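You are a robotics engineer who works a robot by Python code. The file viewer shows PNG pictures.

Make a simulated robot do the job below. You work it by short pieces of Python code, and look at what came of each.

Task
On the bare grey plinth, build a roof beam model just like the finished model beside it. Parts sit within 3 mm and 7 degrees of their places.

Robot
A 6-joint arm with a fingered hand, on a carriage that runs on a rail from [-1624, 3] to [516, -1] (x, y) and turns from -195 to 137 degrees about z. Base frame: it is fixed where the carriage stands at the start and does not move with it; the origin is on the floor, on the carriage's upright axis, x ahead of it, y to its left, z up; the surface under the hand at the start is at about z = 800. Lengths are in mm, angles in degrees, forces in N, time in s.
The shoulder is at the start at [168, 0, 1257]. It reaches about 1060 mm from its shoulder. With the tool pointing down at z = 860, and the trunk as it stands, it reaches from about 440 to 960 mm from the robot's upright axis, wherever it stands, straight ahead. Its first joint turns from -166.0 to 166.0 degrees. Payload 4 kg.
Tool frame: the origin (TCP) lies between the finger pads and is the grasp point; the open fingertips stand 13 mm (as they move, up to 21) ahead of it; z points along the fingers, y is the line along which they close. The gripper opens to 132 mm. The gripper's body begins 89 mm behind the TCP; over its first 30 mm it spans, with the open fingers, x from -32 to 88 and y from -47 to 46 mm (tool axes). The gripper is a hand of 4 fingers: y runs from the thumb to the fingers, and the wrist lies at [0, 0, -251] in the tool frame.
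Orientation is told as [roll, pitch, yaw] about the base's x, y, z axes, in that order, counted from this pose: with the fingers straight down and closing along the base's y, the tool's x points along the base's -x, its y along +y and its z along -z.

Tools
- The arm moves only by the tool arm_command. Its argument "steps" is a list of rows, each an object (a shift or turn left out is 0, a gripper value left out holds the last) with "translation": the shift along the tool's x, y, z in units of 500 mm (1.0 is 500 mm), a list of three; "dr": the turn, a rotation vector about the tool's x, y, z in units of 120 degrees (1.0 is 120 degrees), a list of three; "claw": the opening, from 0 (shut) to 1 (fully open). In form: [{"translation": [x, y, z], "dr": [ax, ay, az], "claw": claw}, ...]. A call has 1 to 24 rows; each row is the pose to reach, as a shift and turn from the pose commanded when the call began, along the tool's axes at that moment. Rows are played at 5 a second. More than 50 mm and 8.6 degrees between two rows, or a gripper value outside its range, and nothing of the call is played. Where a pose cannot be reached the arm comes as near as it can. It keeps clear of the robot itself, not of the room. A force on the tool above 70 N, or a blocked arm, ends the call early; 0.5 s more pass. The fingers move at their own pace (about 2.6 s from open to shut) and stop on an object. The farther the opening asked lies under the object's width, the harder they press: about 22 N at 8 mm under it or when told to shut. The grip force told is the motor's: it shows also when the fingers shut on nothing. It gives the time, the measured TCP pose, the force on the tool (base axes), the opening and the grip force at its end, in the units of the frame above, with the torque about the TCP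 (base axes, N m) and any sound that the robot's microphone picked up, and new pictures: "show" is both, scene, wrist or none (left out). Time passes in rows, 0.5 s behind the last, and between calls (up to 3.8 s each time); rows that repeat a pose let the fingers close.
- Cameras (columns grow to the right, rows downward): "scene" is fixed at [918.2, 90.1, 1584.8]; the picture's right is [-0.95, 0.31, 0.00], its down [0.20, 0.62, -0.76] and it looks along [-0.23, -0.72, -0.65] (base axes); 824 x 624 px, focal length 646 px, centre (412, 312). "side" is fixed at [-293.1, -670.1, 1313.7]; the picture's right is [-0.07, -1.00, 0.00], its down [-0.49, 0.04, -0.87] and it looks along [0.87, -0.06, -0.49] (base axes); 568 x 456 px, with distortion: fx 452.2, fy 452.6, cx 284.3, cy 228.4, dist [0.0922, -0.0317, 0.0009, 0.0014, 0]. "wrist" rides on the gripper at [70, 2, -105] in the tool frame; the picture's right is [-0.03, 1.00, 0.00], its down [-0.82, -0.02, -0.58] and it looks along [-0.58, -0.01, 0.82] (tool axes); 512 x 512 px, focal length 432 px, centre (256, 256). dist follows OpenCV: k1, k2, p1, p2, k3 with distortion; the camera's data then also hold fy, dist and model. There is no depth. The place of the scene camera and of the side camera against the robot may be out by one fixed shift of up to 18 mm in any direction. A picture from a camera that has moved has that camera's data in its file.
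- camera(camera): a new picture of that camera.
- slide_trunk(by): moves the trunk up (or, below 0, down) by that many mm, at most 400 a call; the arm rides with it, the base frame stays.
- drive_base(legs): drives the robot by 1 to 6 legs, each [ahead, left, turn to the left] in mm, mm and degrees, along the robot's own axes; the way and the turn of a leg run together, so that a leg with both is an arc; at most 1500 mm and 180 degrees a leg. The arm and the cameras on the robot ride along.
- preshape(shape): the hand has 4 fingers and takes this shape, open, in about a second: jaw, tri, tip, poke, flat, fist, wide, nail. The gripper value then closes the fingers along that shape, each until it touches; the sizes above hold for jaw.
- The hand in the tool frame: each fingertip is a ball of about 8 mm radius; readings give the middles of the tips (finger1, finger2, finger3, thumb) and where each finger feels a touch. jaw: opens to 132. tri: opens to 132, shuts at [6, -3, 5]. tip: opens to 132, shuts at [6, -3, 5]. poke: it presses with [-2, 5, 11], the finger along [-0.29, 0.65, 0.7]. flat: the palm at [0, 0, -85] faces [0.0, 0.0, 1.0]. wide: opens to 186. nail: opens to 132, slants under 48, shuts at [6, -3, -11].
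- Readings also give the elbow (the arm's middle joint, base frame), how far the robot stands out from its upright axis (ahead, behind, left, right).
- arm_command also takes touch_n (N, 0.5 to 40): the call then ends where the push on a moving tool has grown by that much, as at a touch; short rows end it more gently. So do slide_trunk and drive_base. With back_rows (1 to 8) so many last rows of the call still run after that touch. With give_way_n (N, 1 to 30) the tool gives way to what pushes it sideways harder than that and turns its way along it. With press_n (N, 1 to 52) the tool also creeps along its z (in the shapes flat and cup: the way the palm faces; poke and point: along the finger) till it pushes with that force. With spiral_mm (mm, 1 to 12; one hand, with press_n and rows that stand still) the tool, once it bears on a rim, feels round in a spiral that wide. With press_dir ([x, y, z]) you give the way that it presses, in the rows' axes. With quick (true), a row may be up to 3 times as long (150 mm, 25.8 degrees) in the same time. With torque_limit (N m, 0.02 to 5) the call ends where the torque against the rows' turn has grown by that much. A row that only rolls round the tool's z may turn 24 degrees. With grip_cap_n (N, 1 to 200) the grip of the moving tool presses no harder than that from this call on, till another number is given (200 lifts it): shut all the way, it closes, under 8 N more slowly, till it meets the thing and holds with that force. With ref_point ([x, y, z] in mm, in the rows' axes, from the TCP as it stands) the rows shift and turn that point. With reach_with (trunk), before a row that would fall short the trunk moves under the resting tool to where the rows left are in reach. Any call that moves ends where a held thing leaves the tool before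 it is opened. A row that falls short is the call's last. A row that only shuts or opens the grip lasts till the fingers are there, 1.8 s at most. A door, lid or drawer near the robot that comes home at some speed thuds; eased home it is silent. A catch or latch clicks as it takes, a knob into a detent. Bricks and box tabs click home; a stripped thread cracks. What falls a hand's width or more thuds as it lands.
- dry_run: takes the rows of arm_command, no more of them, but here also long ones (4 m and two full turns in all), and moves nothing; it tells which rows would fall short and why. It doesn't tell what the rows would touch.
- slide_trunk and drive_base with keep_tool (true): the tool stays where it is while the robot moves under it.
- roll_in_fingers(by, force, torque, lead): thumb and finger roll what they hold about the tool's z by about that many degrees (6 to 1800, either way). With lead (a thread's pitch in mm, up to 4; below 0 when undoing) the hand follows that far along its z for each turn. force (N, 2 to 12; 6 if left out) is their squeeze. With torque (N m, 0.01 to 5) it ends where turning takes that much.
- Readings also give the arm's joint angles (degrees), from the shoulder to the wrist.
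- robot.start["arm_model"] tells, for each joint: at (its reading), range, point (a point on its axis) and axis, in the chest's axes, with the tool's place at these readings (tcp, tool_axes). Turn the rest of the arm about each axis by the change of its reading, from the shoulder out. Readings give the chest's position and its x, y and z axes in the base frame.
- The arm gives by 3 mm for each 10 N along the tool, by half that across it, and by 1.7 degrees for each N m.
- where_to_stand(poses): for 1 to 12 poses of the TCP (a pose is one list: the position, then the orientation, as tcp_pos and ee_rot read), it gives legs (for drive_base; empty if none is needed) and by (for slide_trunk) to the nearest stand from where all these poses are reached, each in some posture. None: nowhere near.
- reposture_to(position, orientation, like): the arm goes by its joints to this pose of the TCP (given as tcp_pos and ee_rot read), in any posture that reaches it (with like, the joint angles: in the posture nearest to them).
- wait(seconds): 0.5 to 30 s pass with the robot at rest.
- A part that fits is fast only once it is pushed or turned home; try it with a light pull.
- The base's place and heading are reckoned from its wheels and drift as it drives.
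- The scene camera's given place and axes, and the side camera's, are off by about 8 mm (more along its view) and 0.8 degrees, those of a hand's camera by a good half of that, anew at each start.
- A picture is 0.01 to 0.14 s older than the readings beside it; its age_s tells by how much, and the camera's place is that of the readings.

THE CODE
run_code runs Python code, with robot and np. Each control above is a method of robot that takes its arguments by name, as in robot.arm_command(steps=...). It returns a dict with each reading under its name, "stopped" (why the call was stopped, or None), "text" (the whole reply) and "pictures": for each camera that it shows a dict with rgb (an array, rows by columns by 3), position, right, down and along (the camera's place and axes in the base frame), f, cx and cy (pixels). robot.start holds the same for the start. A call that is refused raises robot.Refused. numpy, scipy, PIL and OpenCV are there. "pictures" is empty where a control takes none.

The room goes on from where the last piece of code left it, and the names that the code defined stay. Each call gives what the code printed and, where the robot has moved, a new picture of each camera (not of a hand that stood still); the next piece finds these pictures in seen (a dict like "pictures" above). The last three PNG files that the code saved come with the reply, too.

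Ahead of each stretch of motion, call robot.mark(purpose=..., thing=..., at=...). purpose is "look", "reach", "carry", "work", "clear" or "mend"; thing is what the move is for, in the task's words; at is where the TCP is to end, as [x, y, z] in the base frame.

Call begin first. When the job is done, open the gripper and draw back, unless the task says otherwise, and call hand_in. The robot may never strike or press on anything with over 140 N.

Request:
begin()

```text
The code runs in /workdir/runs/start0.
clock: 0.0
tcp_pos: [240.8, -465.3, 1046.2]
ee_rot: [-0.1, 0.1, -0.1]
wrist_force: [1.0, -0.1, -0.3]
ft_torque: [-0.03, -0.02, -0.03]
opening: 131.9
grip_force: 0.1
shape: jaw
fingertips: [[17.4, 74.3, 5.3], [-18.4, 74.5, 5.0], [-17.5, -74.6, 5.3], [18.4, -75.2, 5.0]]
joint angles: [81.2, 30.1, 0.0, 119.6, 0.0, 30.3, -171.2]
elbow: [207.0, -240.9, 1603.1]
trunk travel left (down, up): [-571.0, 57.0]
robot x, y, heading: [1.3, 0.1, 0.1]
stands out: [746.0, 1854.0, 238.0, 549.0]
chest position: [168.2, -0.2, 1256.3]
chest axes: [[1.0, 0.0, 0.0], [0.0, 1.0, 0.0], [0.0, 0.0, 1.0]]
at 0 s; pictures: scene, wrist, side
```

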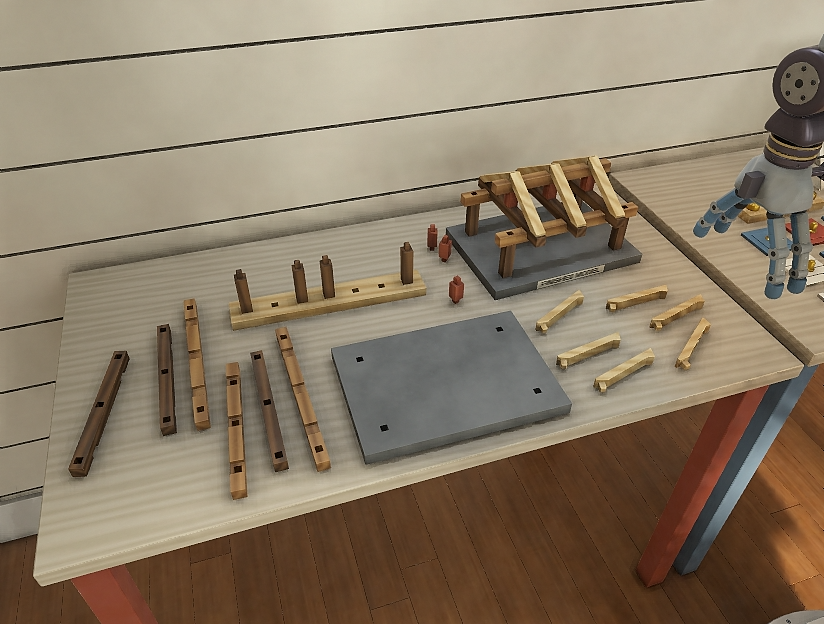

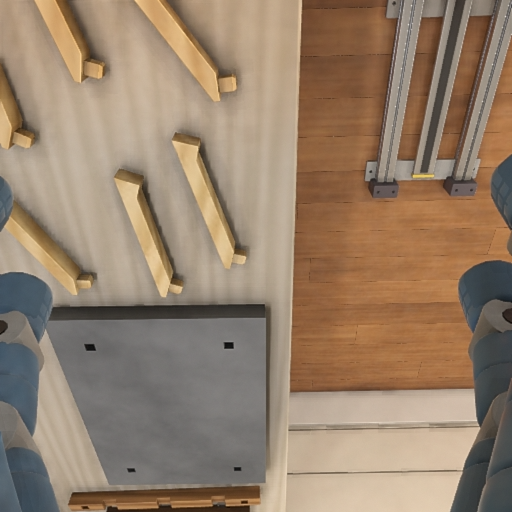

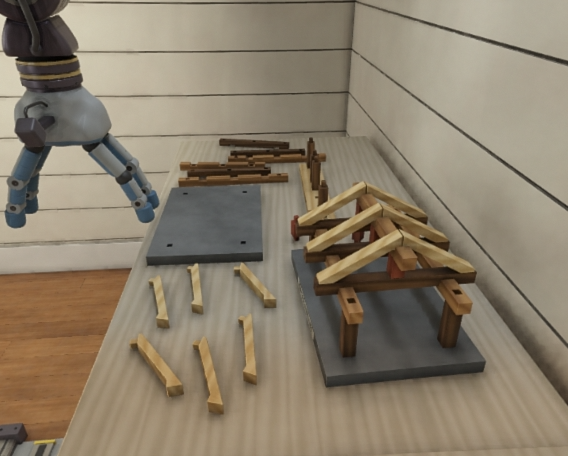

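```python
import numpy as np, cv2, json
from PIL import Image
S=robot.start
print({k:v for k,v in S.items() if k not in('pictures','text')})
for k,p in S['pictures'].items():
    print(k,{a:(b if a!='rgb' else b.shape) for a,b in p.items()})
def crop(p,x0,y0,x1,y1,s,fn):
    im=p['rgb'] if isinstance(p,dict) else p
    c=cv2.resize(np.ascontiguousarray(im[y0:y1,x0:x1]),None,fx=s,fy=s,interpolation=cv2.INTER_CUBIC)
    Image.fromarray(c).save(fn)
P0=S['pictures']
crop(P0['scene'],420,140,680,320,5,'a.png')
crop(P0['side'],270,160,500,400,5,'b.png')
crop(P0['scene'],50,220,480,510,3,'c.png')
```

```text
{'stopped': None, 'clock': 0.0, 'tcp_pos': [240.8, -465.3, 1046.2], 'ee_rot': [-0.1, 0.1, -0.1], 'wrist_force': [1.0, -0.1, -0.3], 'ft_torque': [-0.03, -0.02, -0.03], 'opening': 131.9, 'grip_force': 0.1, 'shape': 'jaw', 'fingertips': [[17.4, 74.3, 5.3], [-18.4, 74.5, 5.0], [-17.5, -74.6, 5.3], [18.4, -75.2, 5.0]], 'joint angles': [81.2, 30.1, 0.0, 119.6, 0.0, 30.3, -171.2], 'elbow': [207.0, -240.9, 1603.1], 'trunk travel left (down, up)': [-571.0, 57.0], 'robot x, y, heading': [1.3, 0.1, 0.1], 'stands out': [746.0, 1854.0, 238.0, 549.0], 'chest position': [168.2, -0.2, 1256.3], 'chest axes': [[1.0, 0.0, 0.0], [0.0, 1.0, 0.0], [0.0, 0.0, 1.0]], 'arm_model': {'at': [81.18, 30.12, 0.0, 119.61, 0.0, 30.27, -171.18], 'range': [[-164.0, 164.0], [-84.0, 118.0], [0.0, 0.0], [2.0, 147.0], [-164.0, 164.0], [-115.0, 115.0], [-172.0, 172.0]], 'point': [[0.0, 0.0, -162.5], [0.0, 0.0, 0.0], [9.8, -63.1, 110.0], [37.9, -244.5, 346.7], [52.5, -338.6, 262.9], [72.3, -466.0, 42.1], [72.3, -466.0, -27.9]], 'axis': [[0.0, 0.0, -1.0], [0.9882, 0.1533, 0.0], [0.0, 0.0, 0.0], [0.9882, 0.1533, 0.0], [0.0773, -0.4982, -0.8636], [0.9882, 0.1533, 0.0], [0.0, 0.0, -1.0]], 'slides': [False, False, False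, False, False, False, False], 'tcp': [72.3, -466.0, -209.2], 'tool_axes': [[-1.0, 0.0, 0.0], [0.0, 1.0, 0.0], [0.0, 0.0, -1.0]]}}
scene {'position': array([ 918.2,   90.1, 1584.8]), 'right': array([-0.9517,  0.3071,  0.    ]), 'down': array([ 0.2006,  0.6217, -0.7571]), 'along': array([-0.2325, -0.7205, -0.6533]), 'f': 645.8, 'cx': 412.0, 'cy': 312.0, 'age_s': 0.065, 'rgb': (624, 824, 3)}
wrist {'position': array([ 170.5, -463.6, 1151.8]), 'right': array([ 2.530e-02,  9.997e-01, -2.000e-04]), 'down': array([ 0.8164, -0.0206,  0.5771]), 'along': array([ 0.5769, -0.0148, -0.8166]), 'f': 431.9, 'cx': 256.0, 'cy': 256.0, 'age_s': 0.054, 'rgb': (512, 512, 3)}
side {'position': array([-293.1, -670.1, 1313.7]), 'right': array([-0.0713, -0.9975,  0.    ]), 'down': array([-0.4928,  0.0352, -0.8694]), 'along': array([ 0.8672, -0.062 , -0.4941]), 'f': 452.2, 'cx': 284.3, 'cy': 228.4, 'fy': 452.6, 'dist': array([ 0.0922, -0.0317,  0.0009,  0.0014,  0.    ]), 'model': 'radial', 'age_s': 0.059, 'rgb': (456, 568, 3)}
at 0 s; pictures: a.png, b.png, c.png
```

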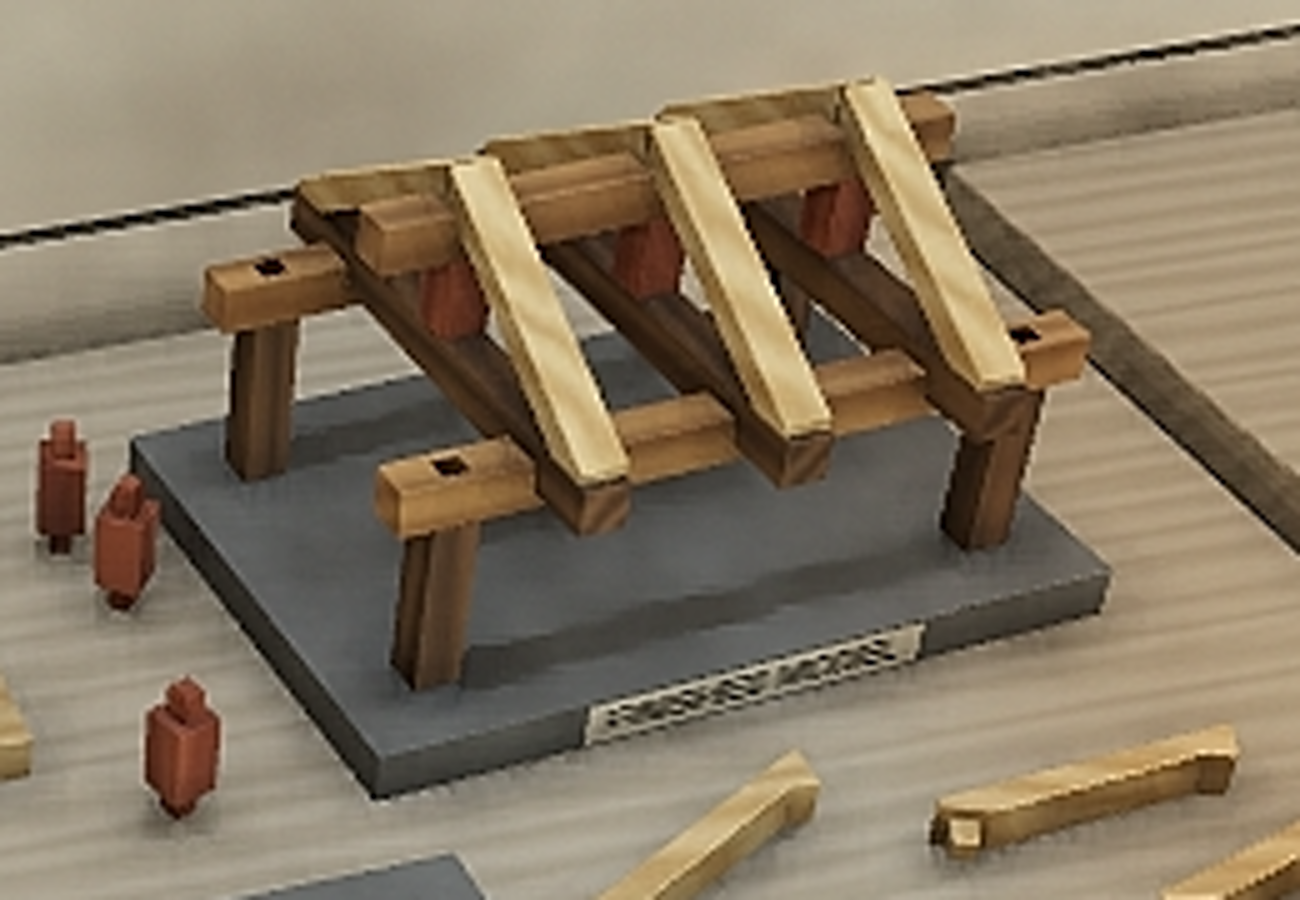

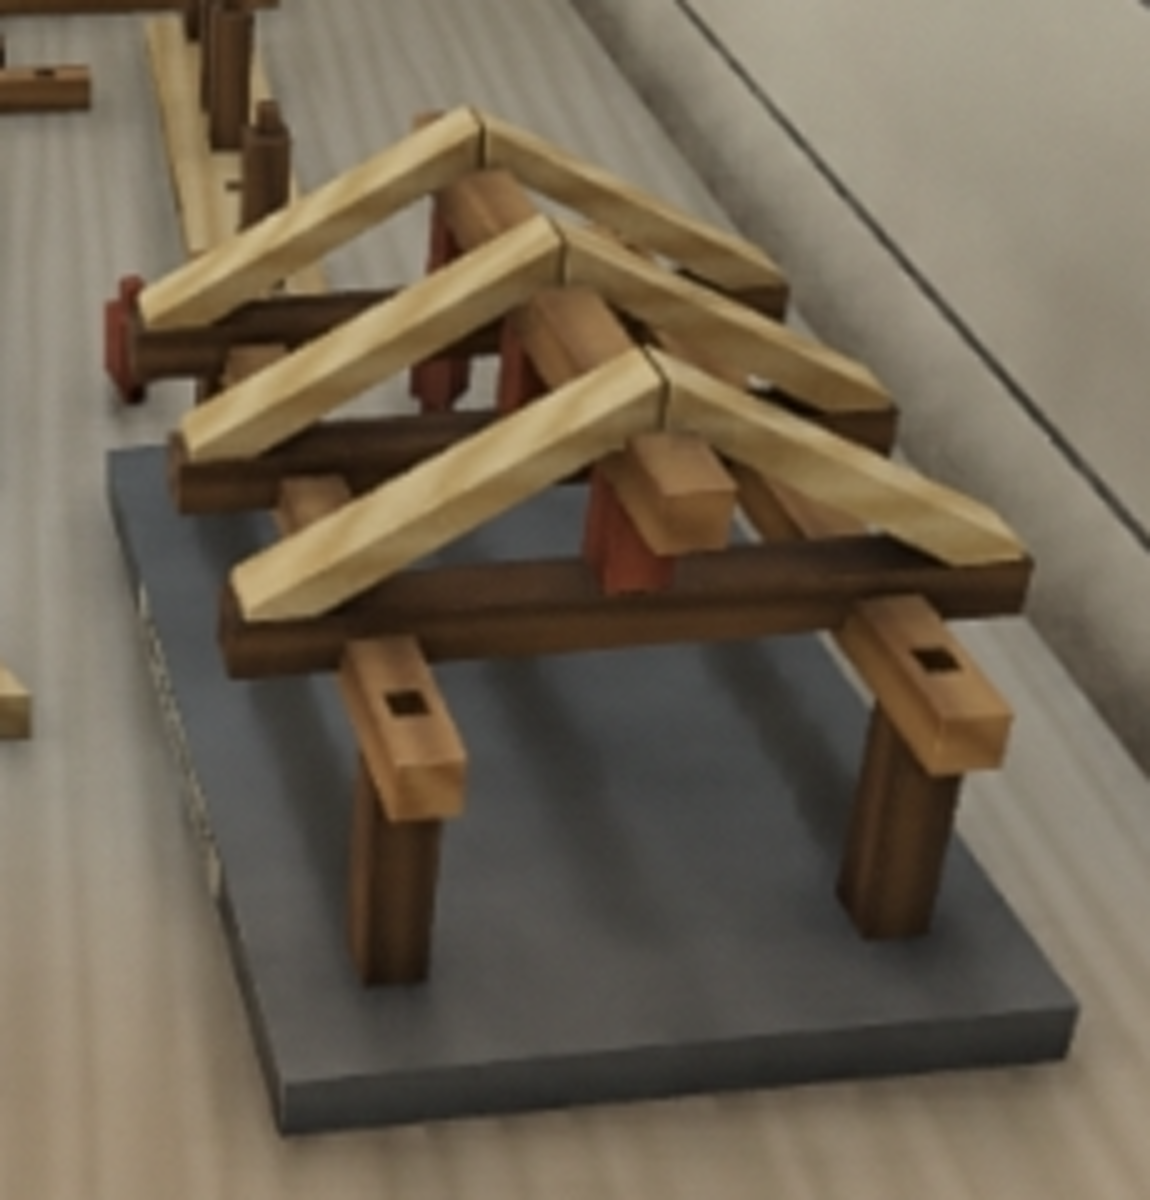

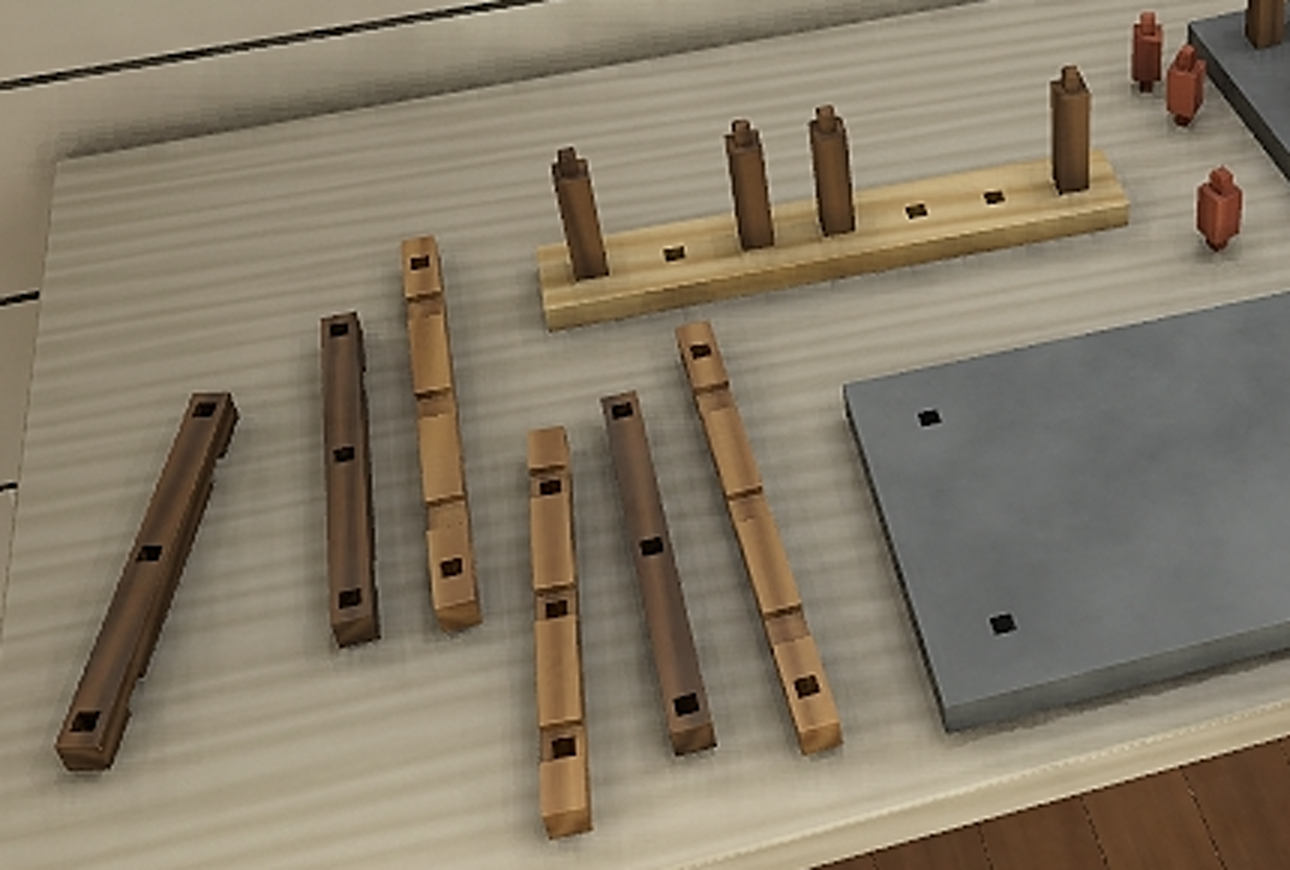

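```python
crop(P0['scene'],520,270,730,410,6,'a.png')
crop(P0['side'],110,240,300,430,6,'b.png')
crop(P0['wrist'],0,0,300,320,4,'c.png')
print(S['text'])
```

```text
clock: 0.0
tcp_pos: [240.8, -465.3, 1046.2]
ee_rot: [-0.1, 0.1, -0.1]
wrist_force: [1.0, -0.1, -0.3]
ft_torque: [-0.03, -0.02, -0.03]
opening: 131.9
grip_force: 0.1
shape: jaw
fingertips: [[17.4, 74.3, 5.3], [-18.4, 74.5, 5.0], [-17.5, -74.6, 5.3], [18.4, -75.2, 5.0]]
joint angles: [81.2, 30.1, 0.0, 119.6, 0.0, 30.3, -171.2]
elbow: [207.0, -240.9, 1603.1]
trunk travel left (down, up): [-571.0, 57.0]
robot x, y, heading: [1.3, 0.1, 0.1]
stands out: [746.0, 1854.0, 238.0, 549.0]
chest position: [168.2, -0.2, 1256.3]
chest axes: [[1.0, 0.0, 0.0], [0.0, 1.0, 0.0], [0.0, 0.0, 1.0]]
at 0 s; pictures: a.png, b.png, c.png
```

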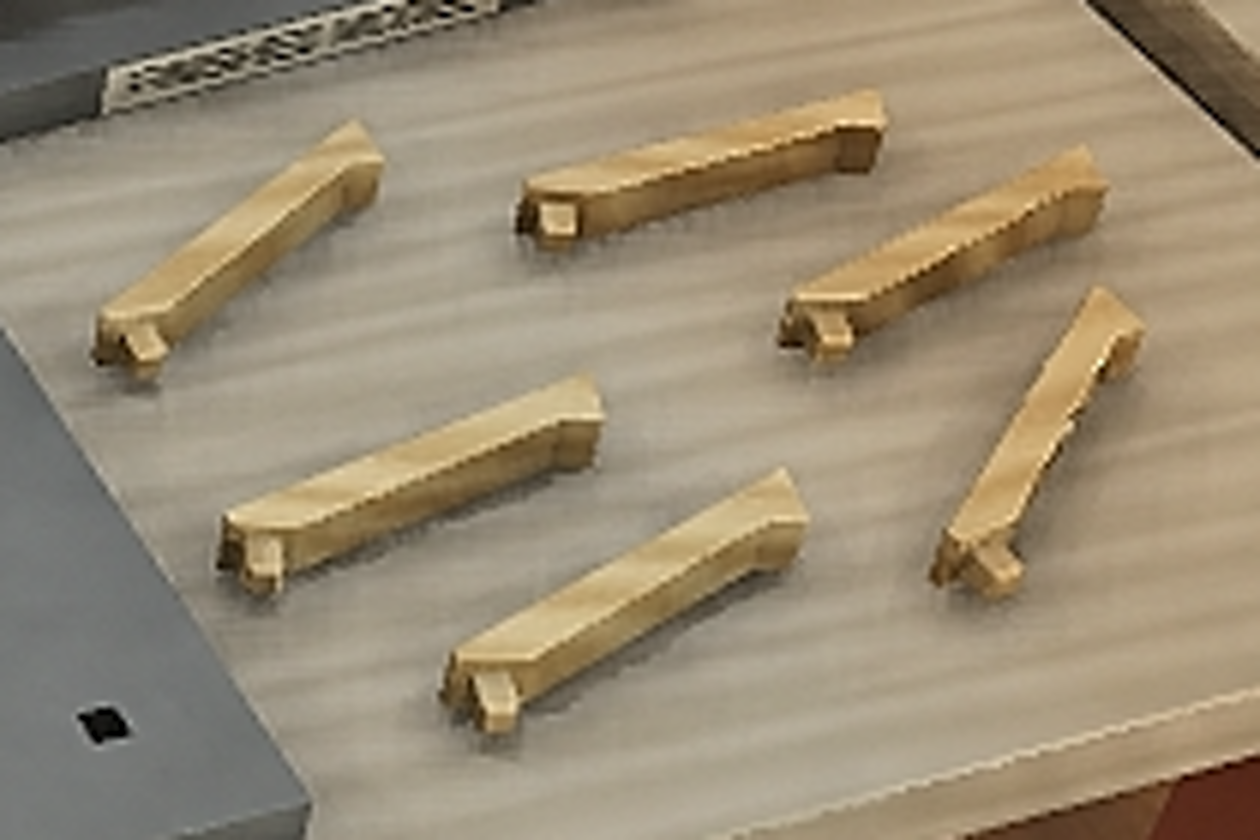

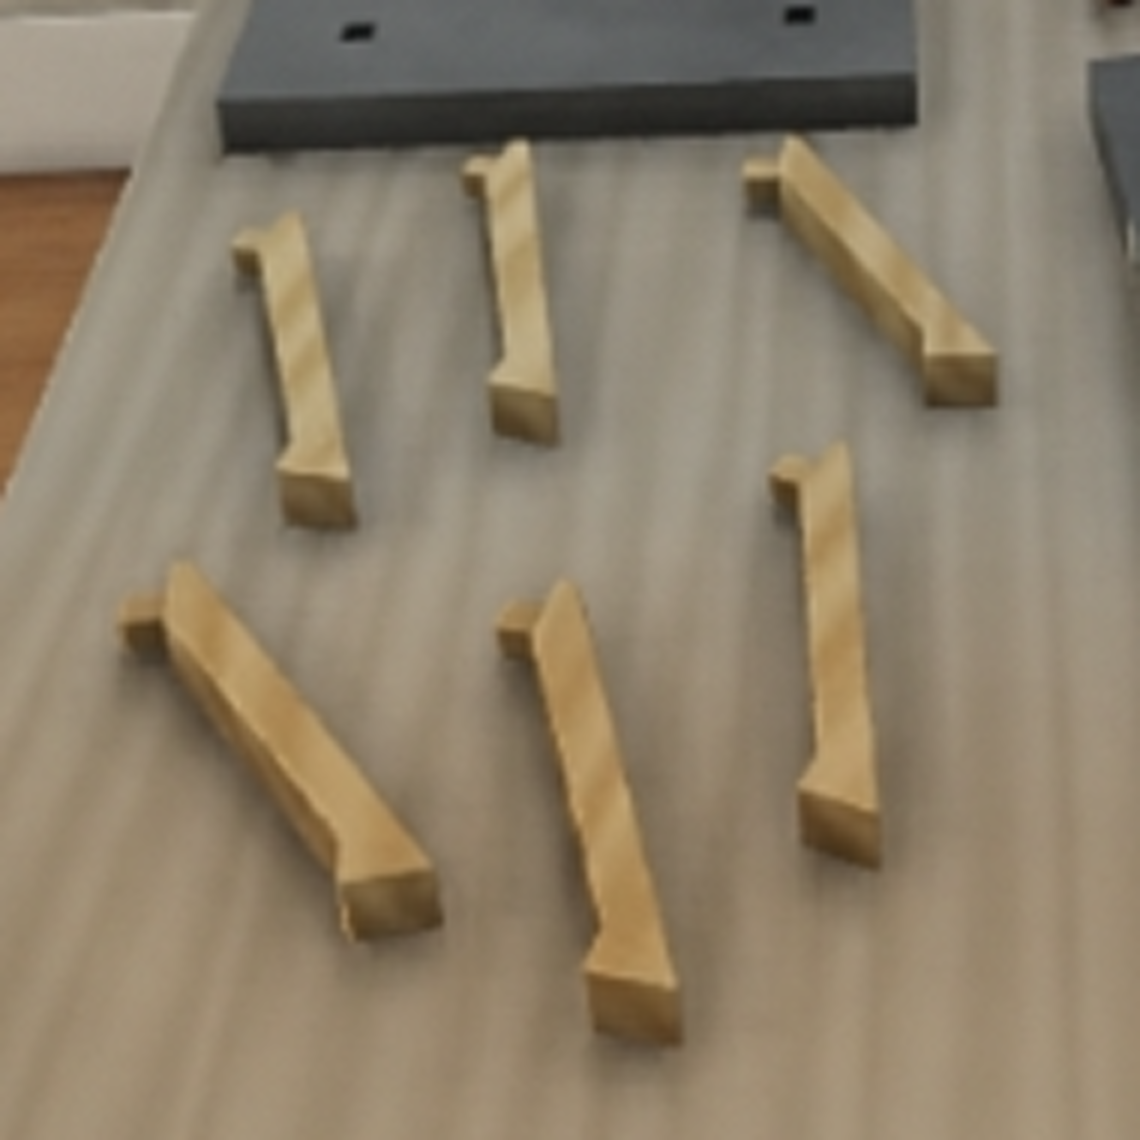

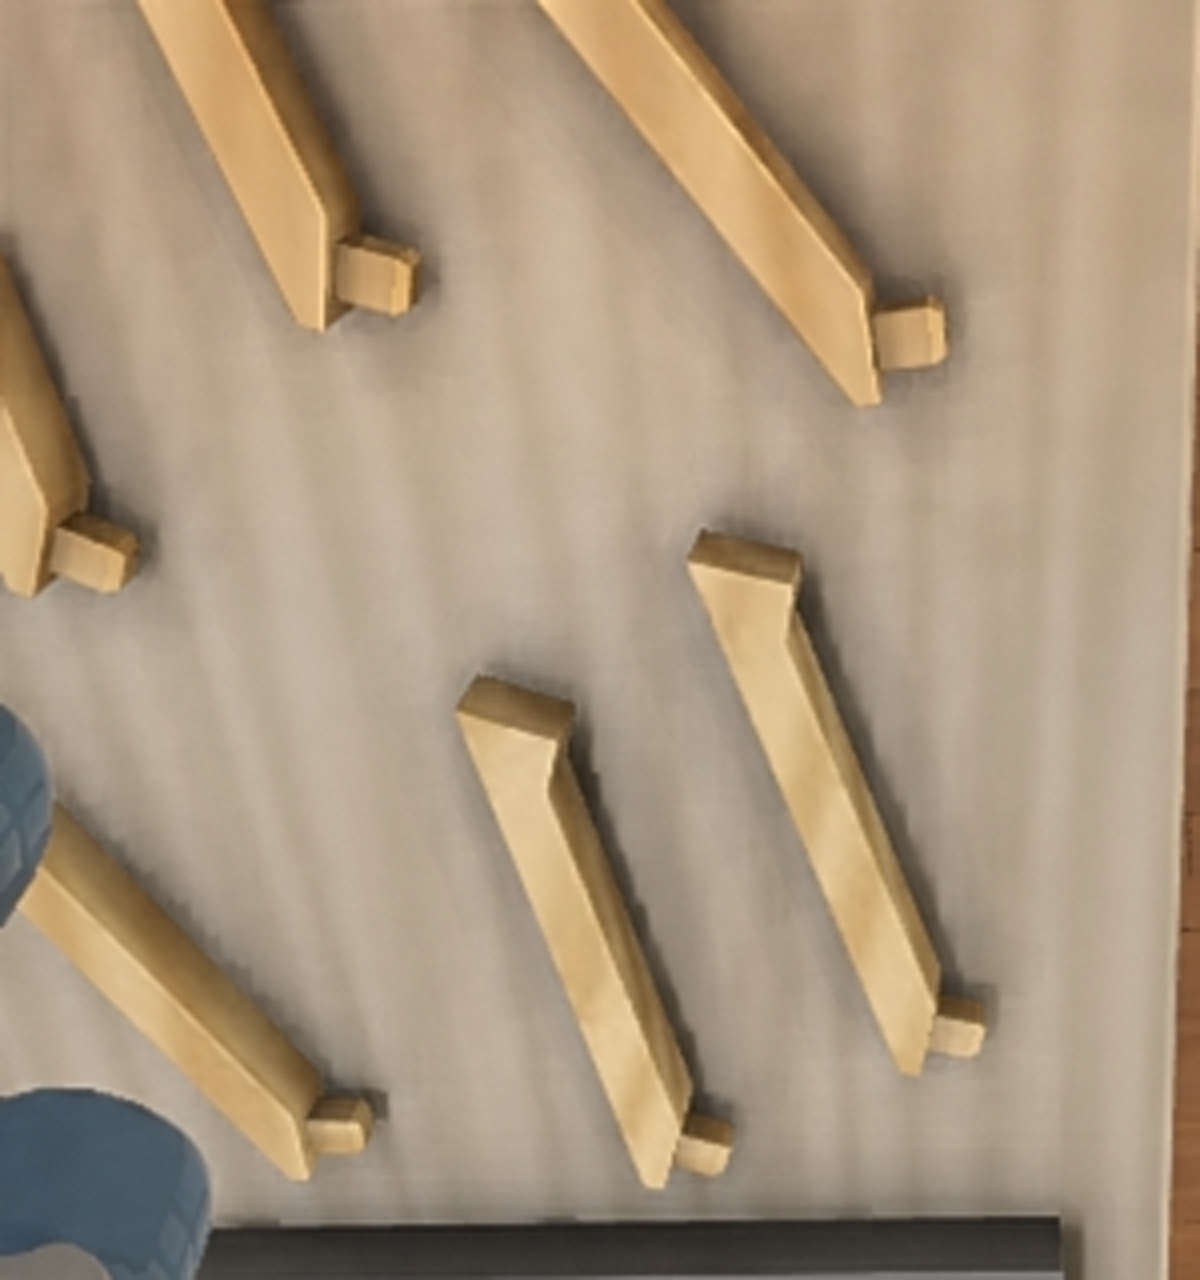

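```python
from scipy.spatial.transform import Rotation as Rot
from scipy.optimize import least_squares
np.set_printoptions(precision=2,suppress=True,linewidth=170)
def camR(p):
    R=np.array([p['right'],p['down'],p['along']],float)
    u,s,vt=np.linalg.svd(R); return u@vt
def proj(p,X):
    X=np.atleast_2d(np.array(X,float)); c=(X-p['position'])@camR(p).T
    x=c[:,0]/c[:,2]; y=c[:,1]/c[:,2]
    if 'dist' in p:
        k1,k2,p1,p2,k3=p['dist']; r2=x*x+y*y; d=1+k1*r2+k2*r2*r2+k3*r2**3
        x,y=x*d+2*p1*x*y+p2*(r2+2*x*x), y*d+p1*(r2+2*y*y)+2*p2*x*y
    return np.c_[x*p['f']+p['cx'],y*p.get('fy',p['f'])+p['cy']]
def ray(p,uv):
    K=np.array([[p['f'],0,p['cx']],[0,p.get('fy',p['f']),p['cy']],[0,0,1]])
    n=cv2.undistortPoints(np.array([[uv]],float),K,np.array(p.get('dist',np.zeros(5)),float))[0,0]
    d=camR(p).T@np.r_[n,1]; return d/np.linalg.norm(d)
def onz(p,uv,z):
    d=ray(p,uv); return p['position']+d*(z-p['position'][2])/d[2]
def tri(obs):
    A=np.zeros((3,3));b=np.zeros(3)
    for p,uv in obs:
        d=ray(p,uv);M=np.eye(3)-np.outer(d,d);A+=M;b+=M@p['position']
    X=np.linalg.solve(A,b); return X,[ (proj(p,X)[0]-uv).round(1) for p,uv in obs]
sc,sd,w0=P0['scene'],P0['side'],P0['wrist']
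holes={'a':((537,391),(169.5,245.3),(228.5,345.3)),'b':((499.5,329.5),(243,242.5),(90,347.3)),'c':((384,428),(185.5,193),(237.5,469)),'d':((359.5,359.5),(243,191.5),(131,470))}
for k,(a,b,c) in holes.items():
    print(k,tri([(sc,a),(sd,b),(w0,c)]),tri([(sc,a),(w0,c)])[0],tri([(sc,a),(sd,b)])[0])
for nm,uv in dict(tl=(67,273),bl=(34,574),br=(803,365),tr=(610,172)).items(): print(nm,onz(sc,uv,800))
for nm,uv in dict(post1=(246,310),post2=(302,300),post3=(328,295),post4=(407,281)).items(): print(nm,onz(sc,uv,820))
for nm,uv in dict(k1=(432,249),k2=(444,261),k3=(456,302)).items(): print(nm,onz(sc,uv,800))
for nm,uv in dict(t1a=(118,356),t1b=(78,460),t2a=(163,329),t2b=(166,419),p1a=(190,307),p1b=(200,409),ra=(233,382),rb=(238,469),t3a=(257,357),t3b=(278,455),p2a=(283,337),p2b=(319,449)).items(): print(nm,onz(sc,uv,820))
```

```text
a (array([ 517.35, -499.22,  826.  ]), [array([2.8, 2.4]), array([ 3.7, -2. ]), array([ 2.7, -0.6])]) [ 519.17 -503.39  826.1 ] [ 517.79 -497.33  825.97]
b (array([ 516.06, -648.58,  826.98]), [array([2.3, 2. ]), array([ 3.2, -2. ]), array([ 3.3, -0.3])]) [ 517.73 -653.56  826.58] [ 517.19 -646.54  826.67]
c (array([ 767.23, -501.82,  826.89]), [array([2.3, 2.5]), array([ 2.7, -1.5]), array([ 2.2, -0.3])]) [ 769.05 -505.86  827.09] [ 767.56 -499.77  827.16]
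d (array([ 765.45, -649.48,  828.09]), [array([2.8, 2.6]), array([ 3.7, -1.8]), array([4.2, 0.2])]) [ 768.11 -656.94  826.83] [ 767.03 -645.41  828.88]
tl [ 1258.93 -1101.     800.  ]
bl [1249.89 -439.42  800.  ]
br [  49.14 -440.36  800.  ]
tr [    7.27 -1131.07   800.  ]
post1 [ 931.71 -851.44  820.  ]
post2 [ 829.51 -848.37  820.  ]
post3 [ 780.54 -847.94  820.  ]
post4 [ 627.17 -843.04  820.  ]
k1 [ 536.86 -955.06  800.  ]
k2 [ 527.45 -907.46  800.  ]
k3 [ 550.67 -777.46  800.  ]
t1a [1150.84 -797.4   820.  ]
t1b [1200.95 -591.5   820.  ]
t2a [1076.92 -844.35  820.  ]
t2b [1078.53 -631.24  820.  ]
p1a [1028.17 -891.43  820.  ]
p1b [1027.92 -635.75  820.  ]
ra [ 973.35 -677.71  820.  ]
rb [ 984.58 -505.51  820.  ]
t3a [ 928.91 -723.29  820.  ]
t3b [ 926.94 -512.26  820.  ]
p2a [ 879.39 -758.95  820.  ]
p2b [ 868.49 -504.57  820.  ]
at 0 s; pictures: none, as the robot has not moved
```

```python
import time
poses=[[1176,-695,815,0,0,-76],[1028,-763,815,0,0,-90],[627,-843,870,0,0,-90],[932,-851,870,0,0,-90],[517,-502,870,0,0,-90],[767,-652,870,0,0,-90]]
for ps in (poses,poses+[[537,-950,830,0,0,-90]],poses[1:]):
    try:
        r=robot.where_to_stand(poses=ps); print(r['text'])
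    except Exception as e: print(e)
crop(P0['scene'],660,30,824,320,4,'a.png')
crop(P0['side'],0,0,200,240,5,'b.png')
crop(P0['side'],160,120,360,260,6,'c.png')
```

```text
legs: [[519.1, -0.8, 0.0], [0.0, 0.0, -30.0]]
by: -200.0
legs: [[519.1, -0.8, 0.0], [0.0, 0.0, -60.0]]
by: -100.0
legs: [[519.1, -0.8, 0.0], [0.0, 0.0, -60.0]]
by: -100.0
at 0 s; pictures: scene, wrist, side, a.png, b.png, c.png
```

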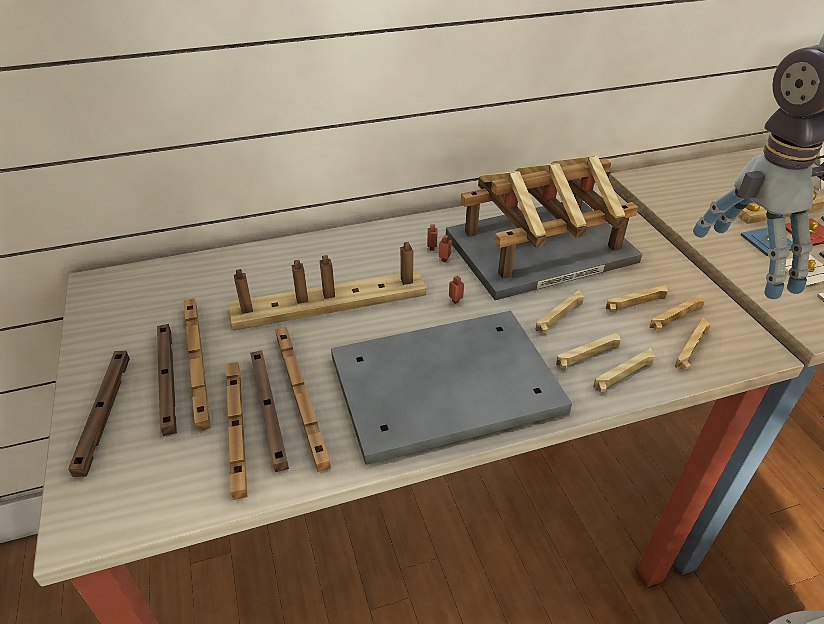

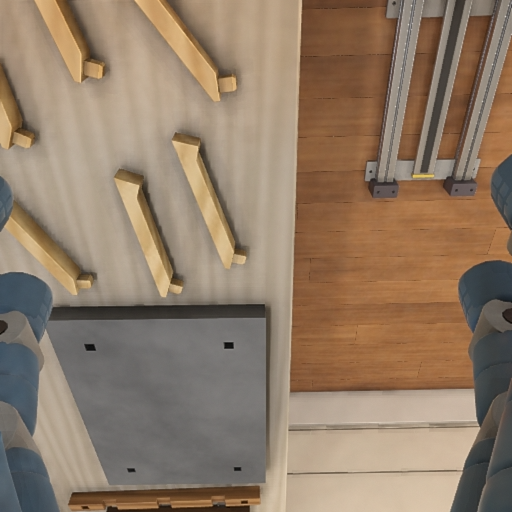

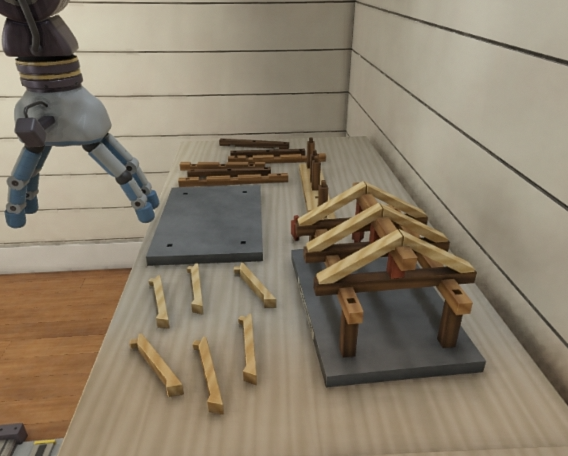

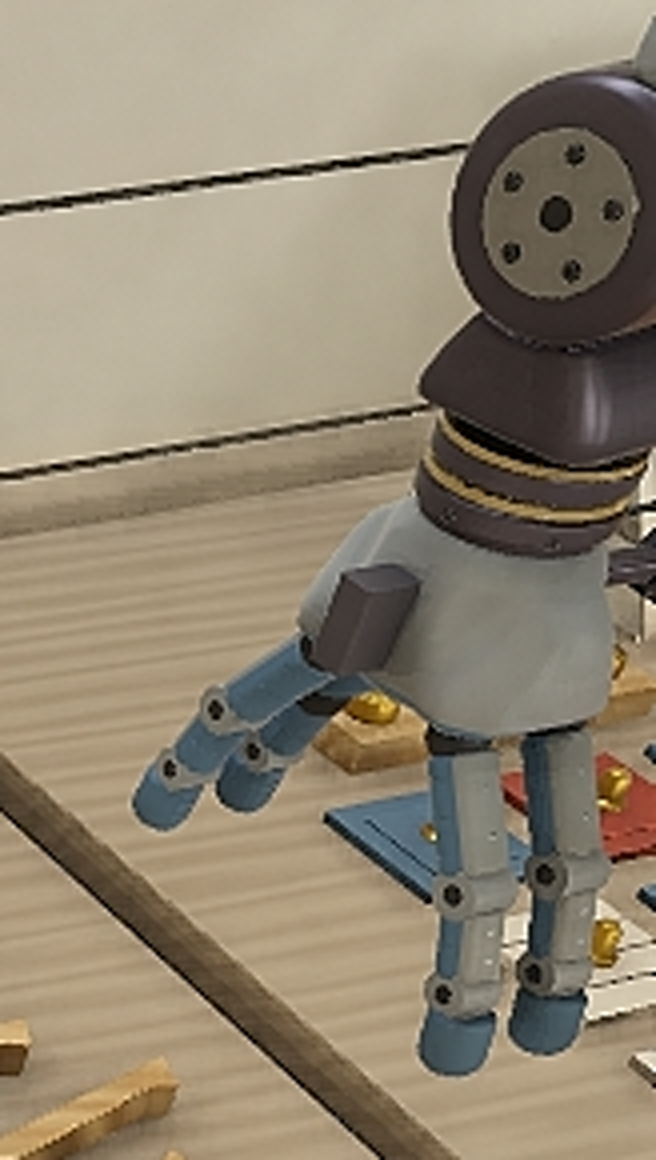

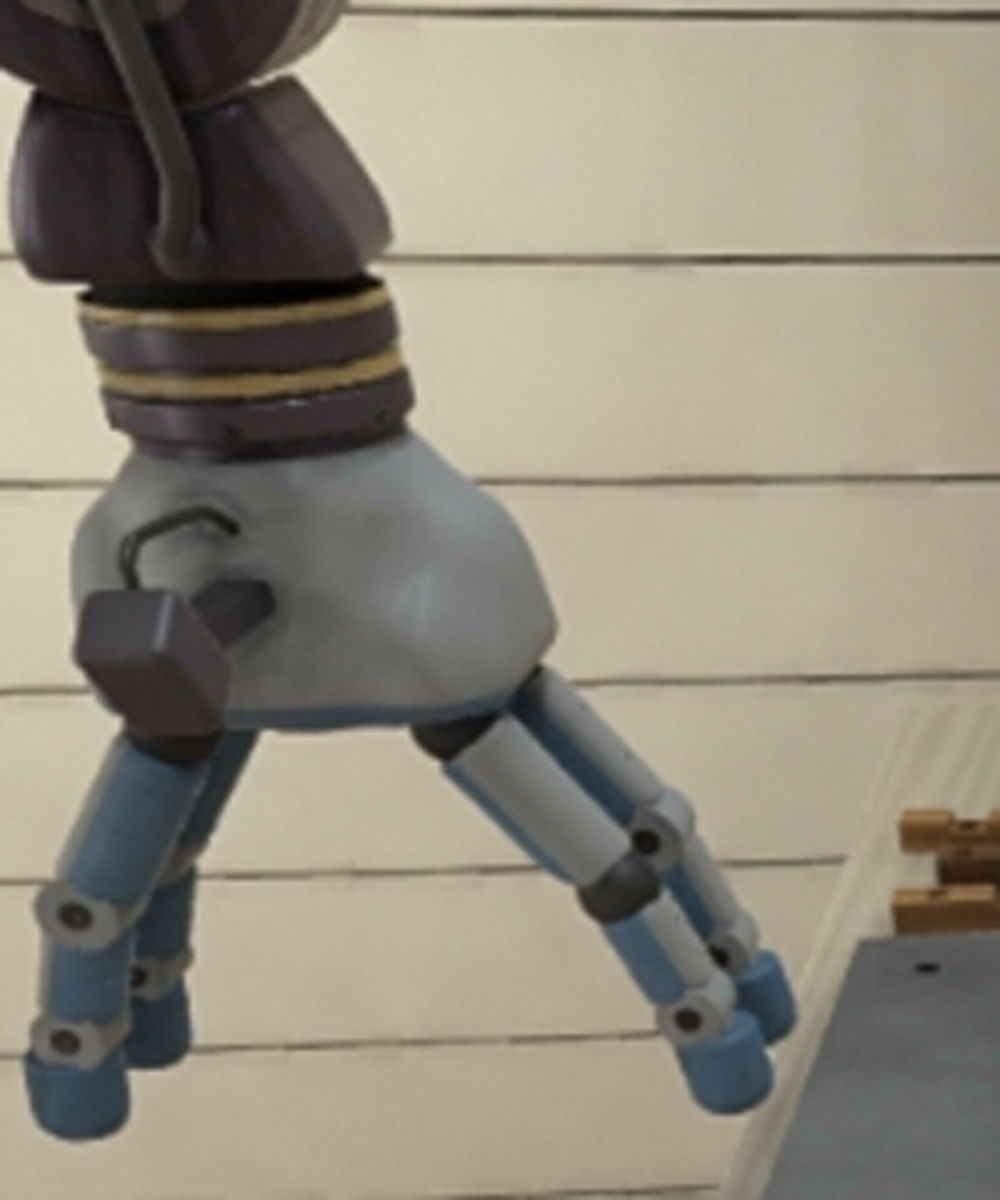

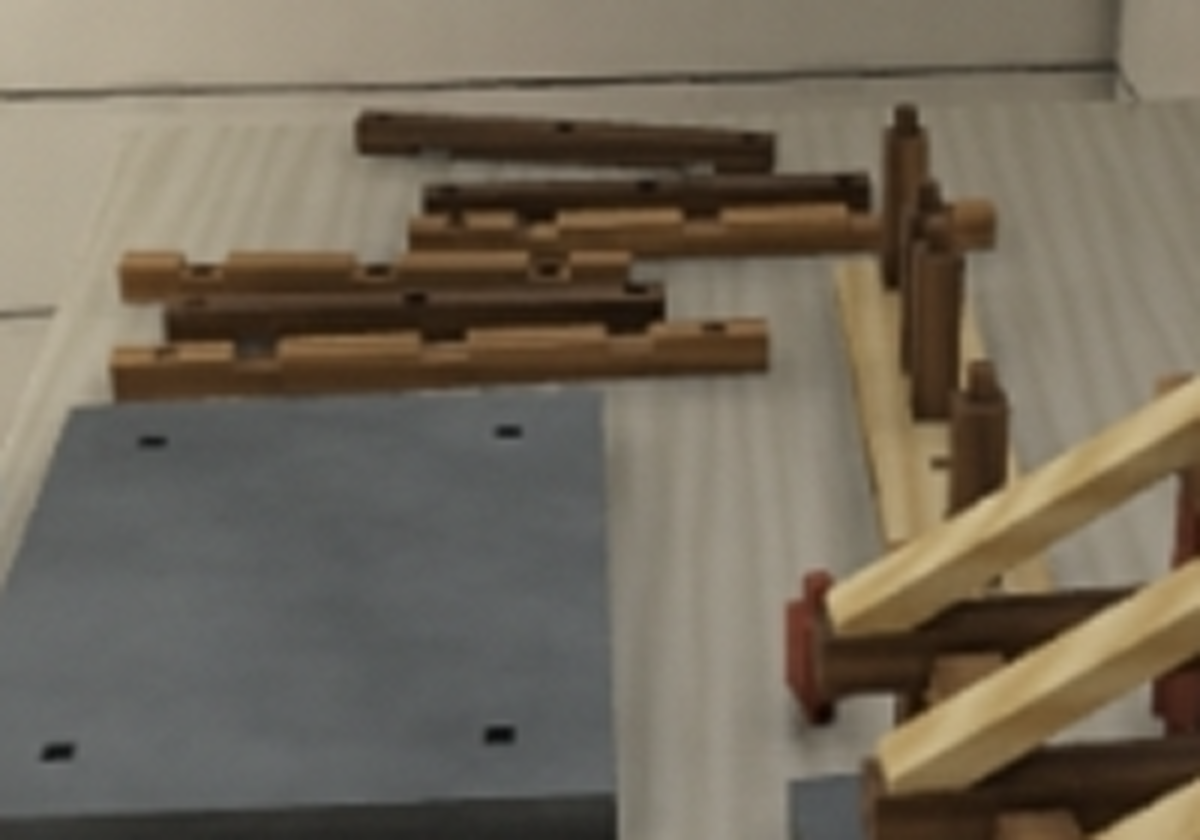

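```python
import pickle
R0=np.diag([-1.,1,-1])
def rpy2R(r): return Rot.from_euler('xyz',r,degrees=True).as_matrix()@R0
def R2rpy(R): return Rot.from_matrix(R@R0).as_euler('xyz',degrees=True)
LOG=[]; last=dict(S)
def note(r,tag=None):
    global last
    last=r
    if r.get('pictures'):
        LOG.append(dict(tag=tag,r={k:v for k,v in r.items() if k!='pictures'},pics=r['pictures']))
    return r
def brief(r):
    ks=['stopped','clock','tcp_pos','ee_rot','wrist_force','ft_torque','opening','grip_force','joint angles']
    print({k:r.get(k) for k in ks})
def snap(tag,cam='wrist'):
    r=robot.camera(camera=cam)
    LOG.append(dict(tag=tag,r={k:v for k,v in last.items() if k!='pictures'},rc={k:v for k,v in r.items() if k!='pictures'},pics=r['pictures']))
    return r['pictures'][cam]
note(S,'start')
robot.mark(purpose='reach',thing='post',at=[756,-465,1046])
r=note(robot.drive_base(legs=[[250,0,0]]),'d1'); print(r['text'])
w1=snap('d1w'); print(LOG[-1]['rc'])
r=note(robot.drive_base(legs=[[264,0,0]]),'d2'); print(r['text'])
w2=snap('d2w')
crop(w1,0,0,512,512,2,'a.png');crop(w2,0,0,512,512,2,'b.png')
```

```text
clock: 1.9
tcp_pos: [491.5, -466.2, 1047.9]
ee_rot: [-0.1, 0.1, -0.2]
wrist_force: [-0.7, -0.1, 0.3]
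ft_torque: [-0.03, -0.02, 0.0]
opening: 131.9
grip_force: 0.1
shape: jaw
fingertips: [[17.4, 74.3, 5.3], [-18.4, 74.5, 5.0], [-17.5, -74.6, 5.3], [18.4, -75.2, 5.0]]
joint angles: [81.2, 30.1, 0.0, 119.6, 0.0, 30.3, -171.1]
elbow: [458.2, -244.1, 1605.0]
trunk travel left (down, up): [-571.0, 57.0]
robot x, y, heading: [250.7, 1.5, -0.2]
stands out: [495.0, 2105.0, 238.0, 549.0]
chest position: [418.5, -0.9, 1256.5]
chest axes: [[1.0, -0.0015, 0.0], [0.0015, 1.0, 0.0], [0.0, 0.0, 1.0]]
{'stopped': None, 'text': 'taken', 'taken': ''}
clock: 3.9
tcp_pos: [750.6, -467.2, 1047.8]
ee_rot: [-0.1, 0.1, 0.0]
wrist_force: [-0.1, -0.2, -0.5]
ft_torque: [0.01, -0.04, 0.0]
opening: 131.9
grip_force: 0.1
shape: jaw
fingertips: [[17.4, 74.3, 5.3], [-18.4, 74.5, 5.0], [-17.5, -74.6, 5.3], [18.4, -75.2, 5.0]]
joint angles: [81.2, 30.1, 0.0, 119.6, 0.0, 30.3, -171.1]
elbow: [719.2, -246.1, 1603.2]
trunk travel left (down, up): [-571.0, 57.0]
robot x, y, heading: [512.0, -5.5, 0.1]
stands out: [287.0, 2366.0, 237.0, 549.0]
chest position: [679.3, -1.7, 1257.0]
chest axes: [[1.0, 0.0012, 0.0], [-0.0012, 1.0, 0.0], [0.0, 0.0, 1.0]]
at 4 s; pictures: scene, wrist, side, a.png, b.png
```

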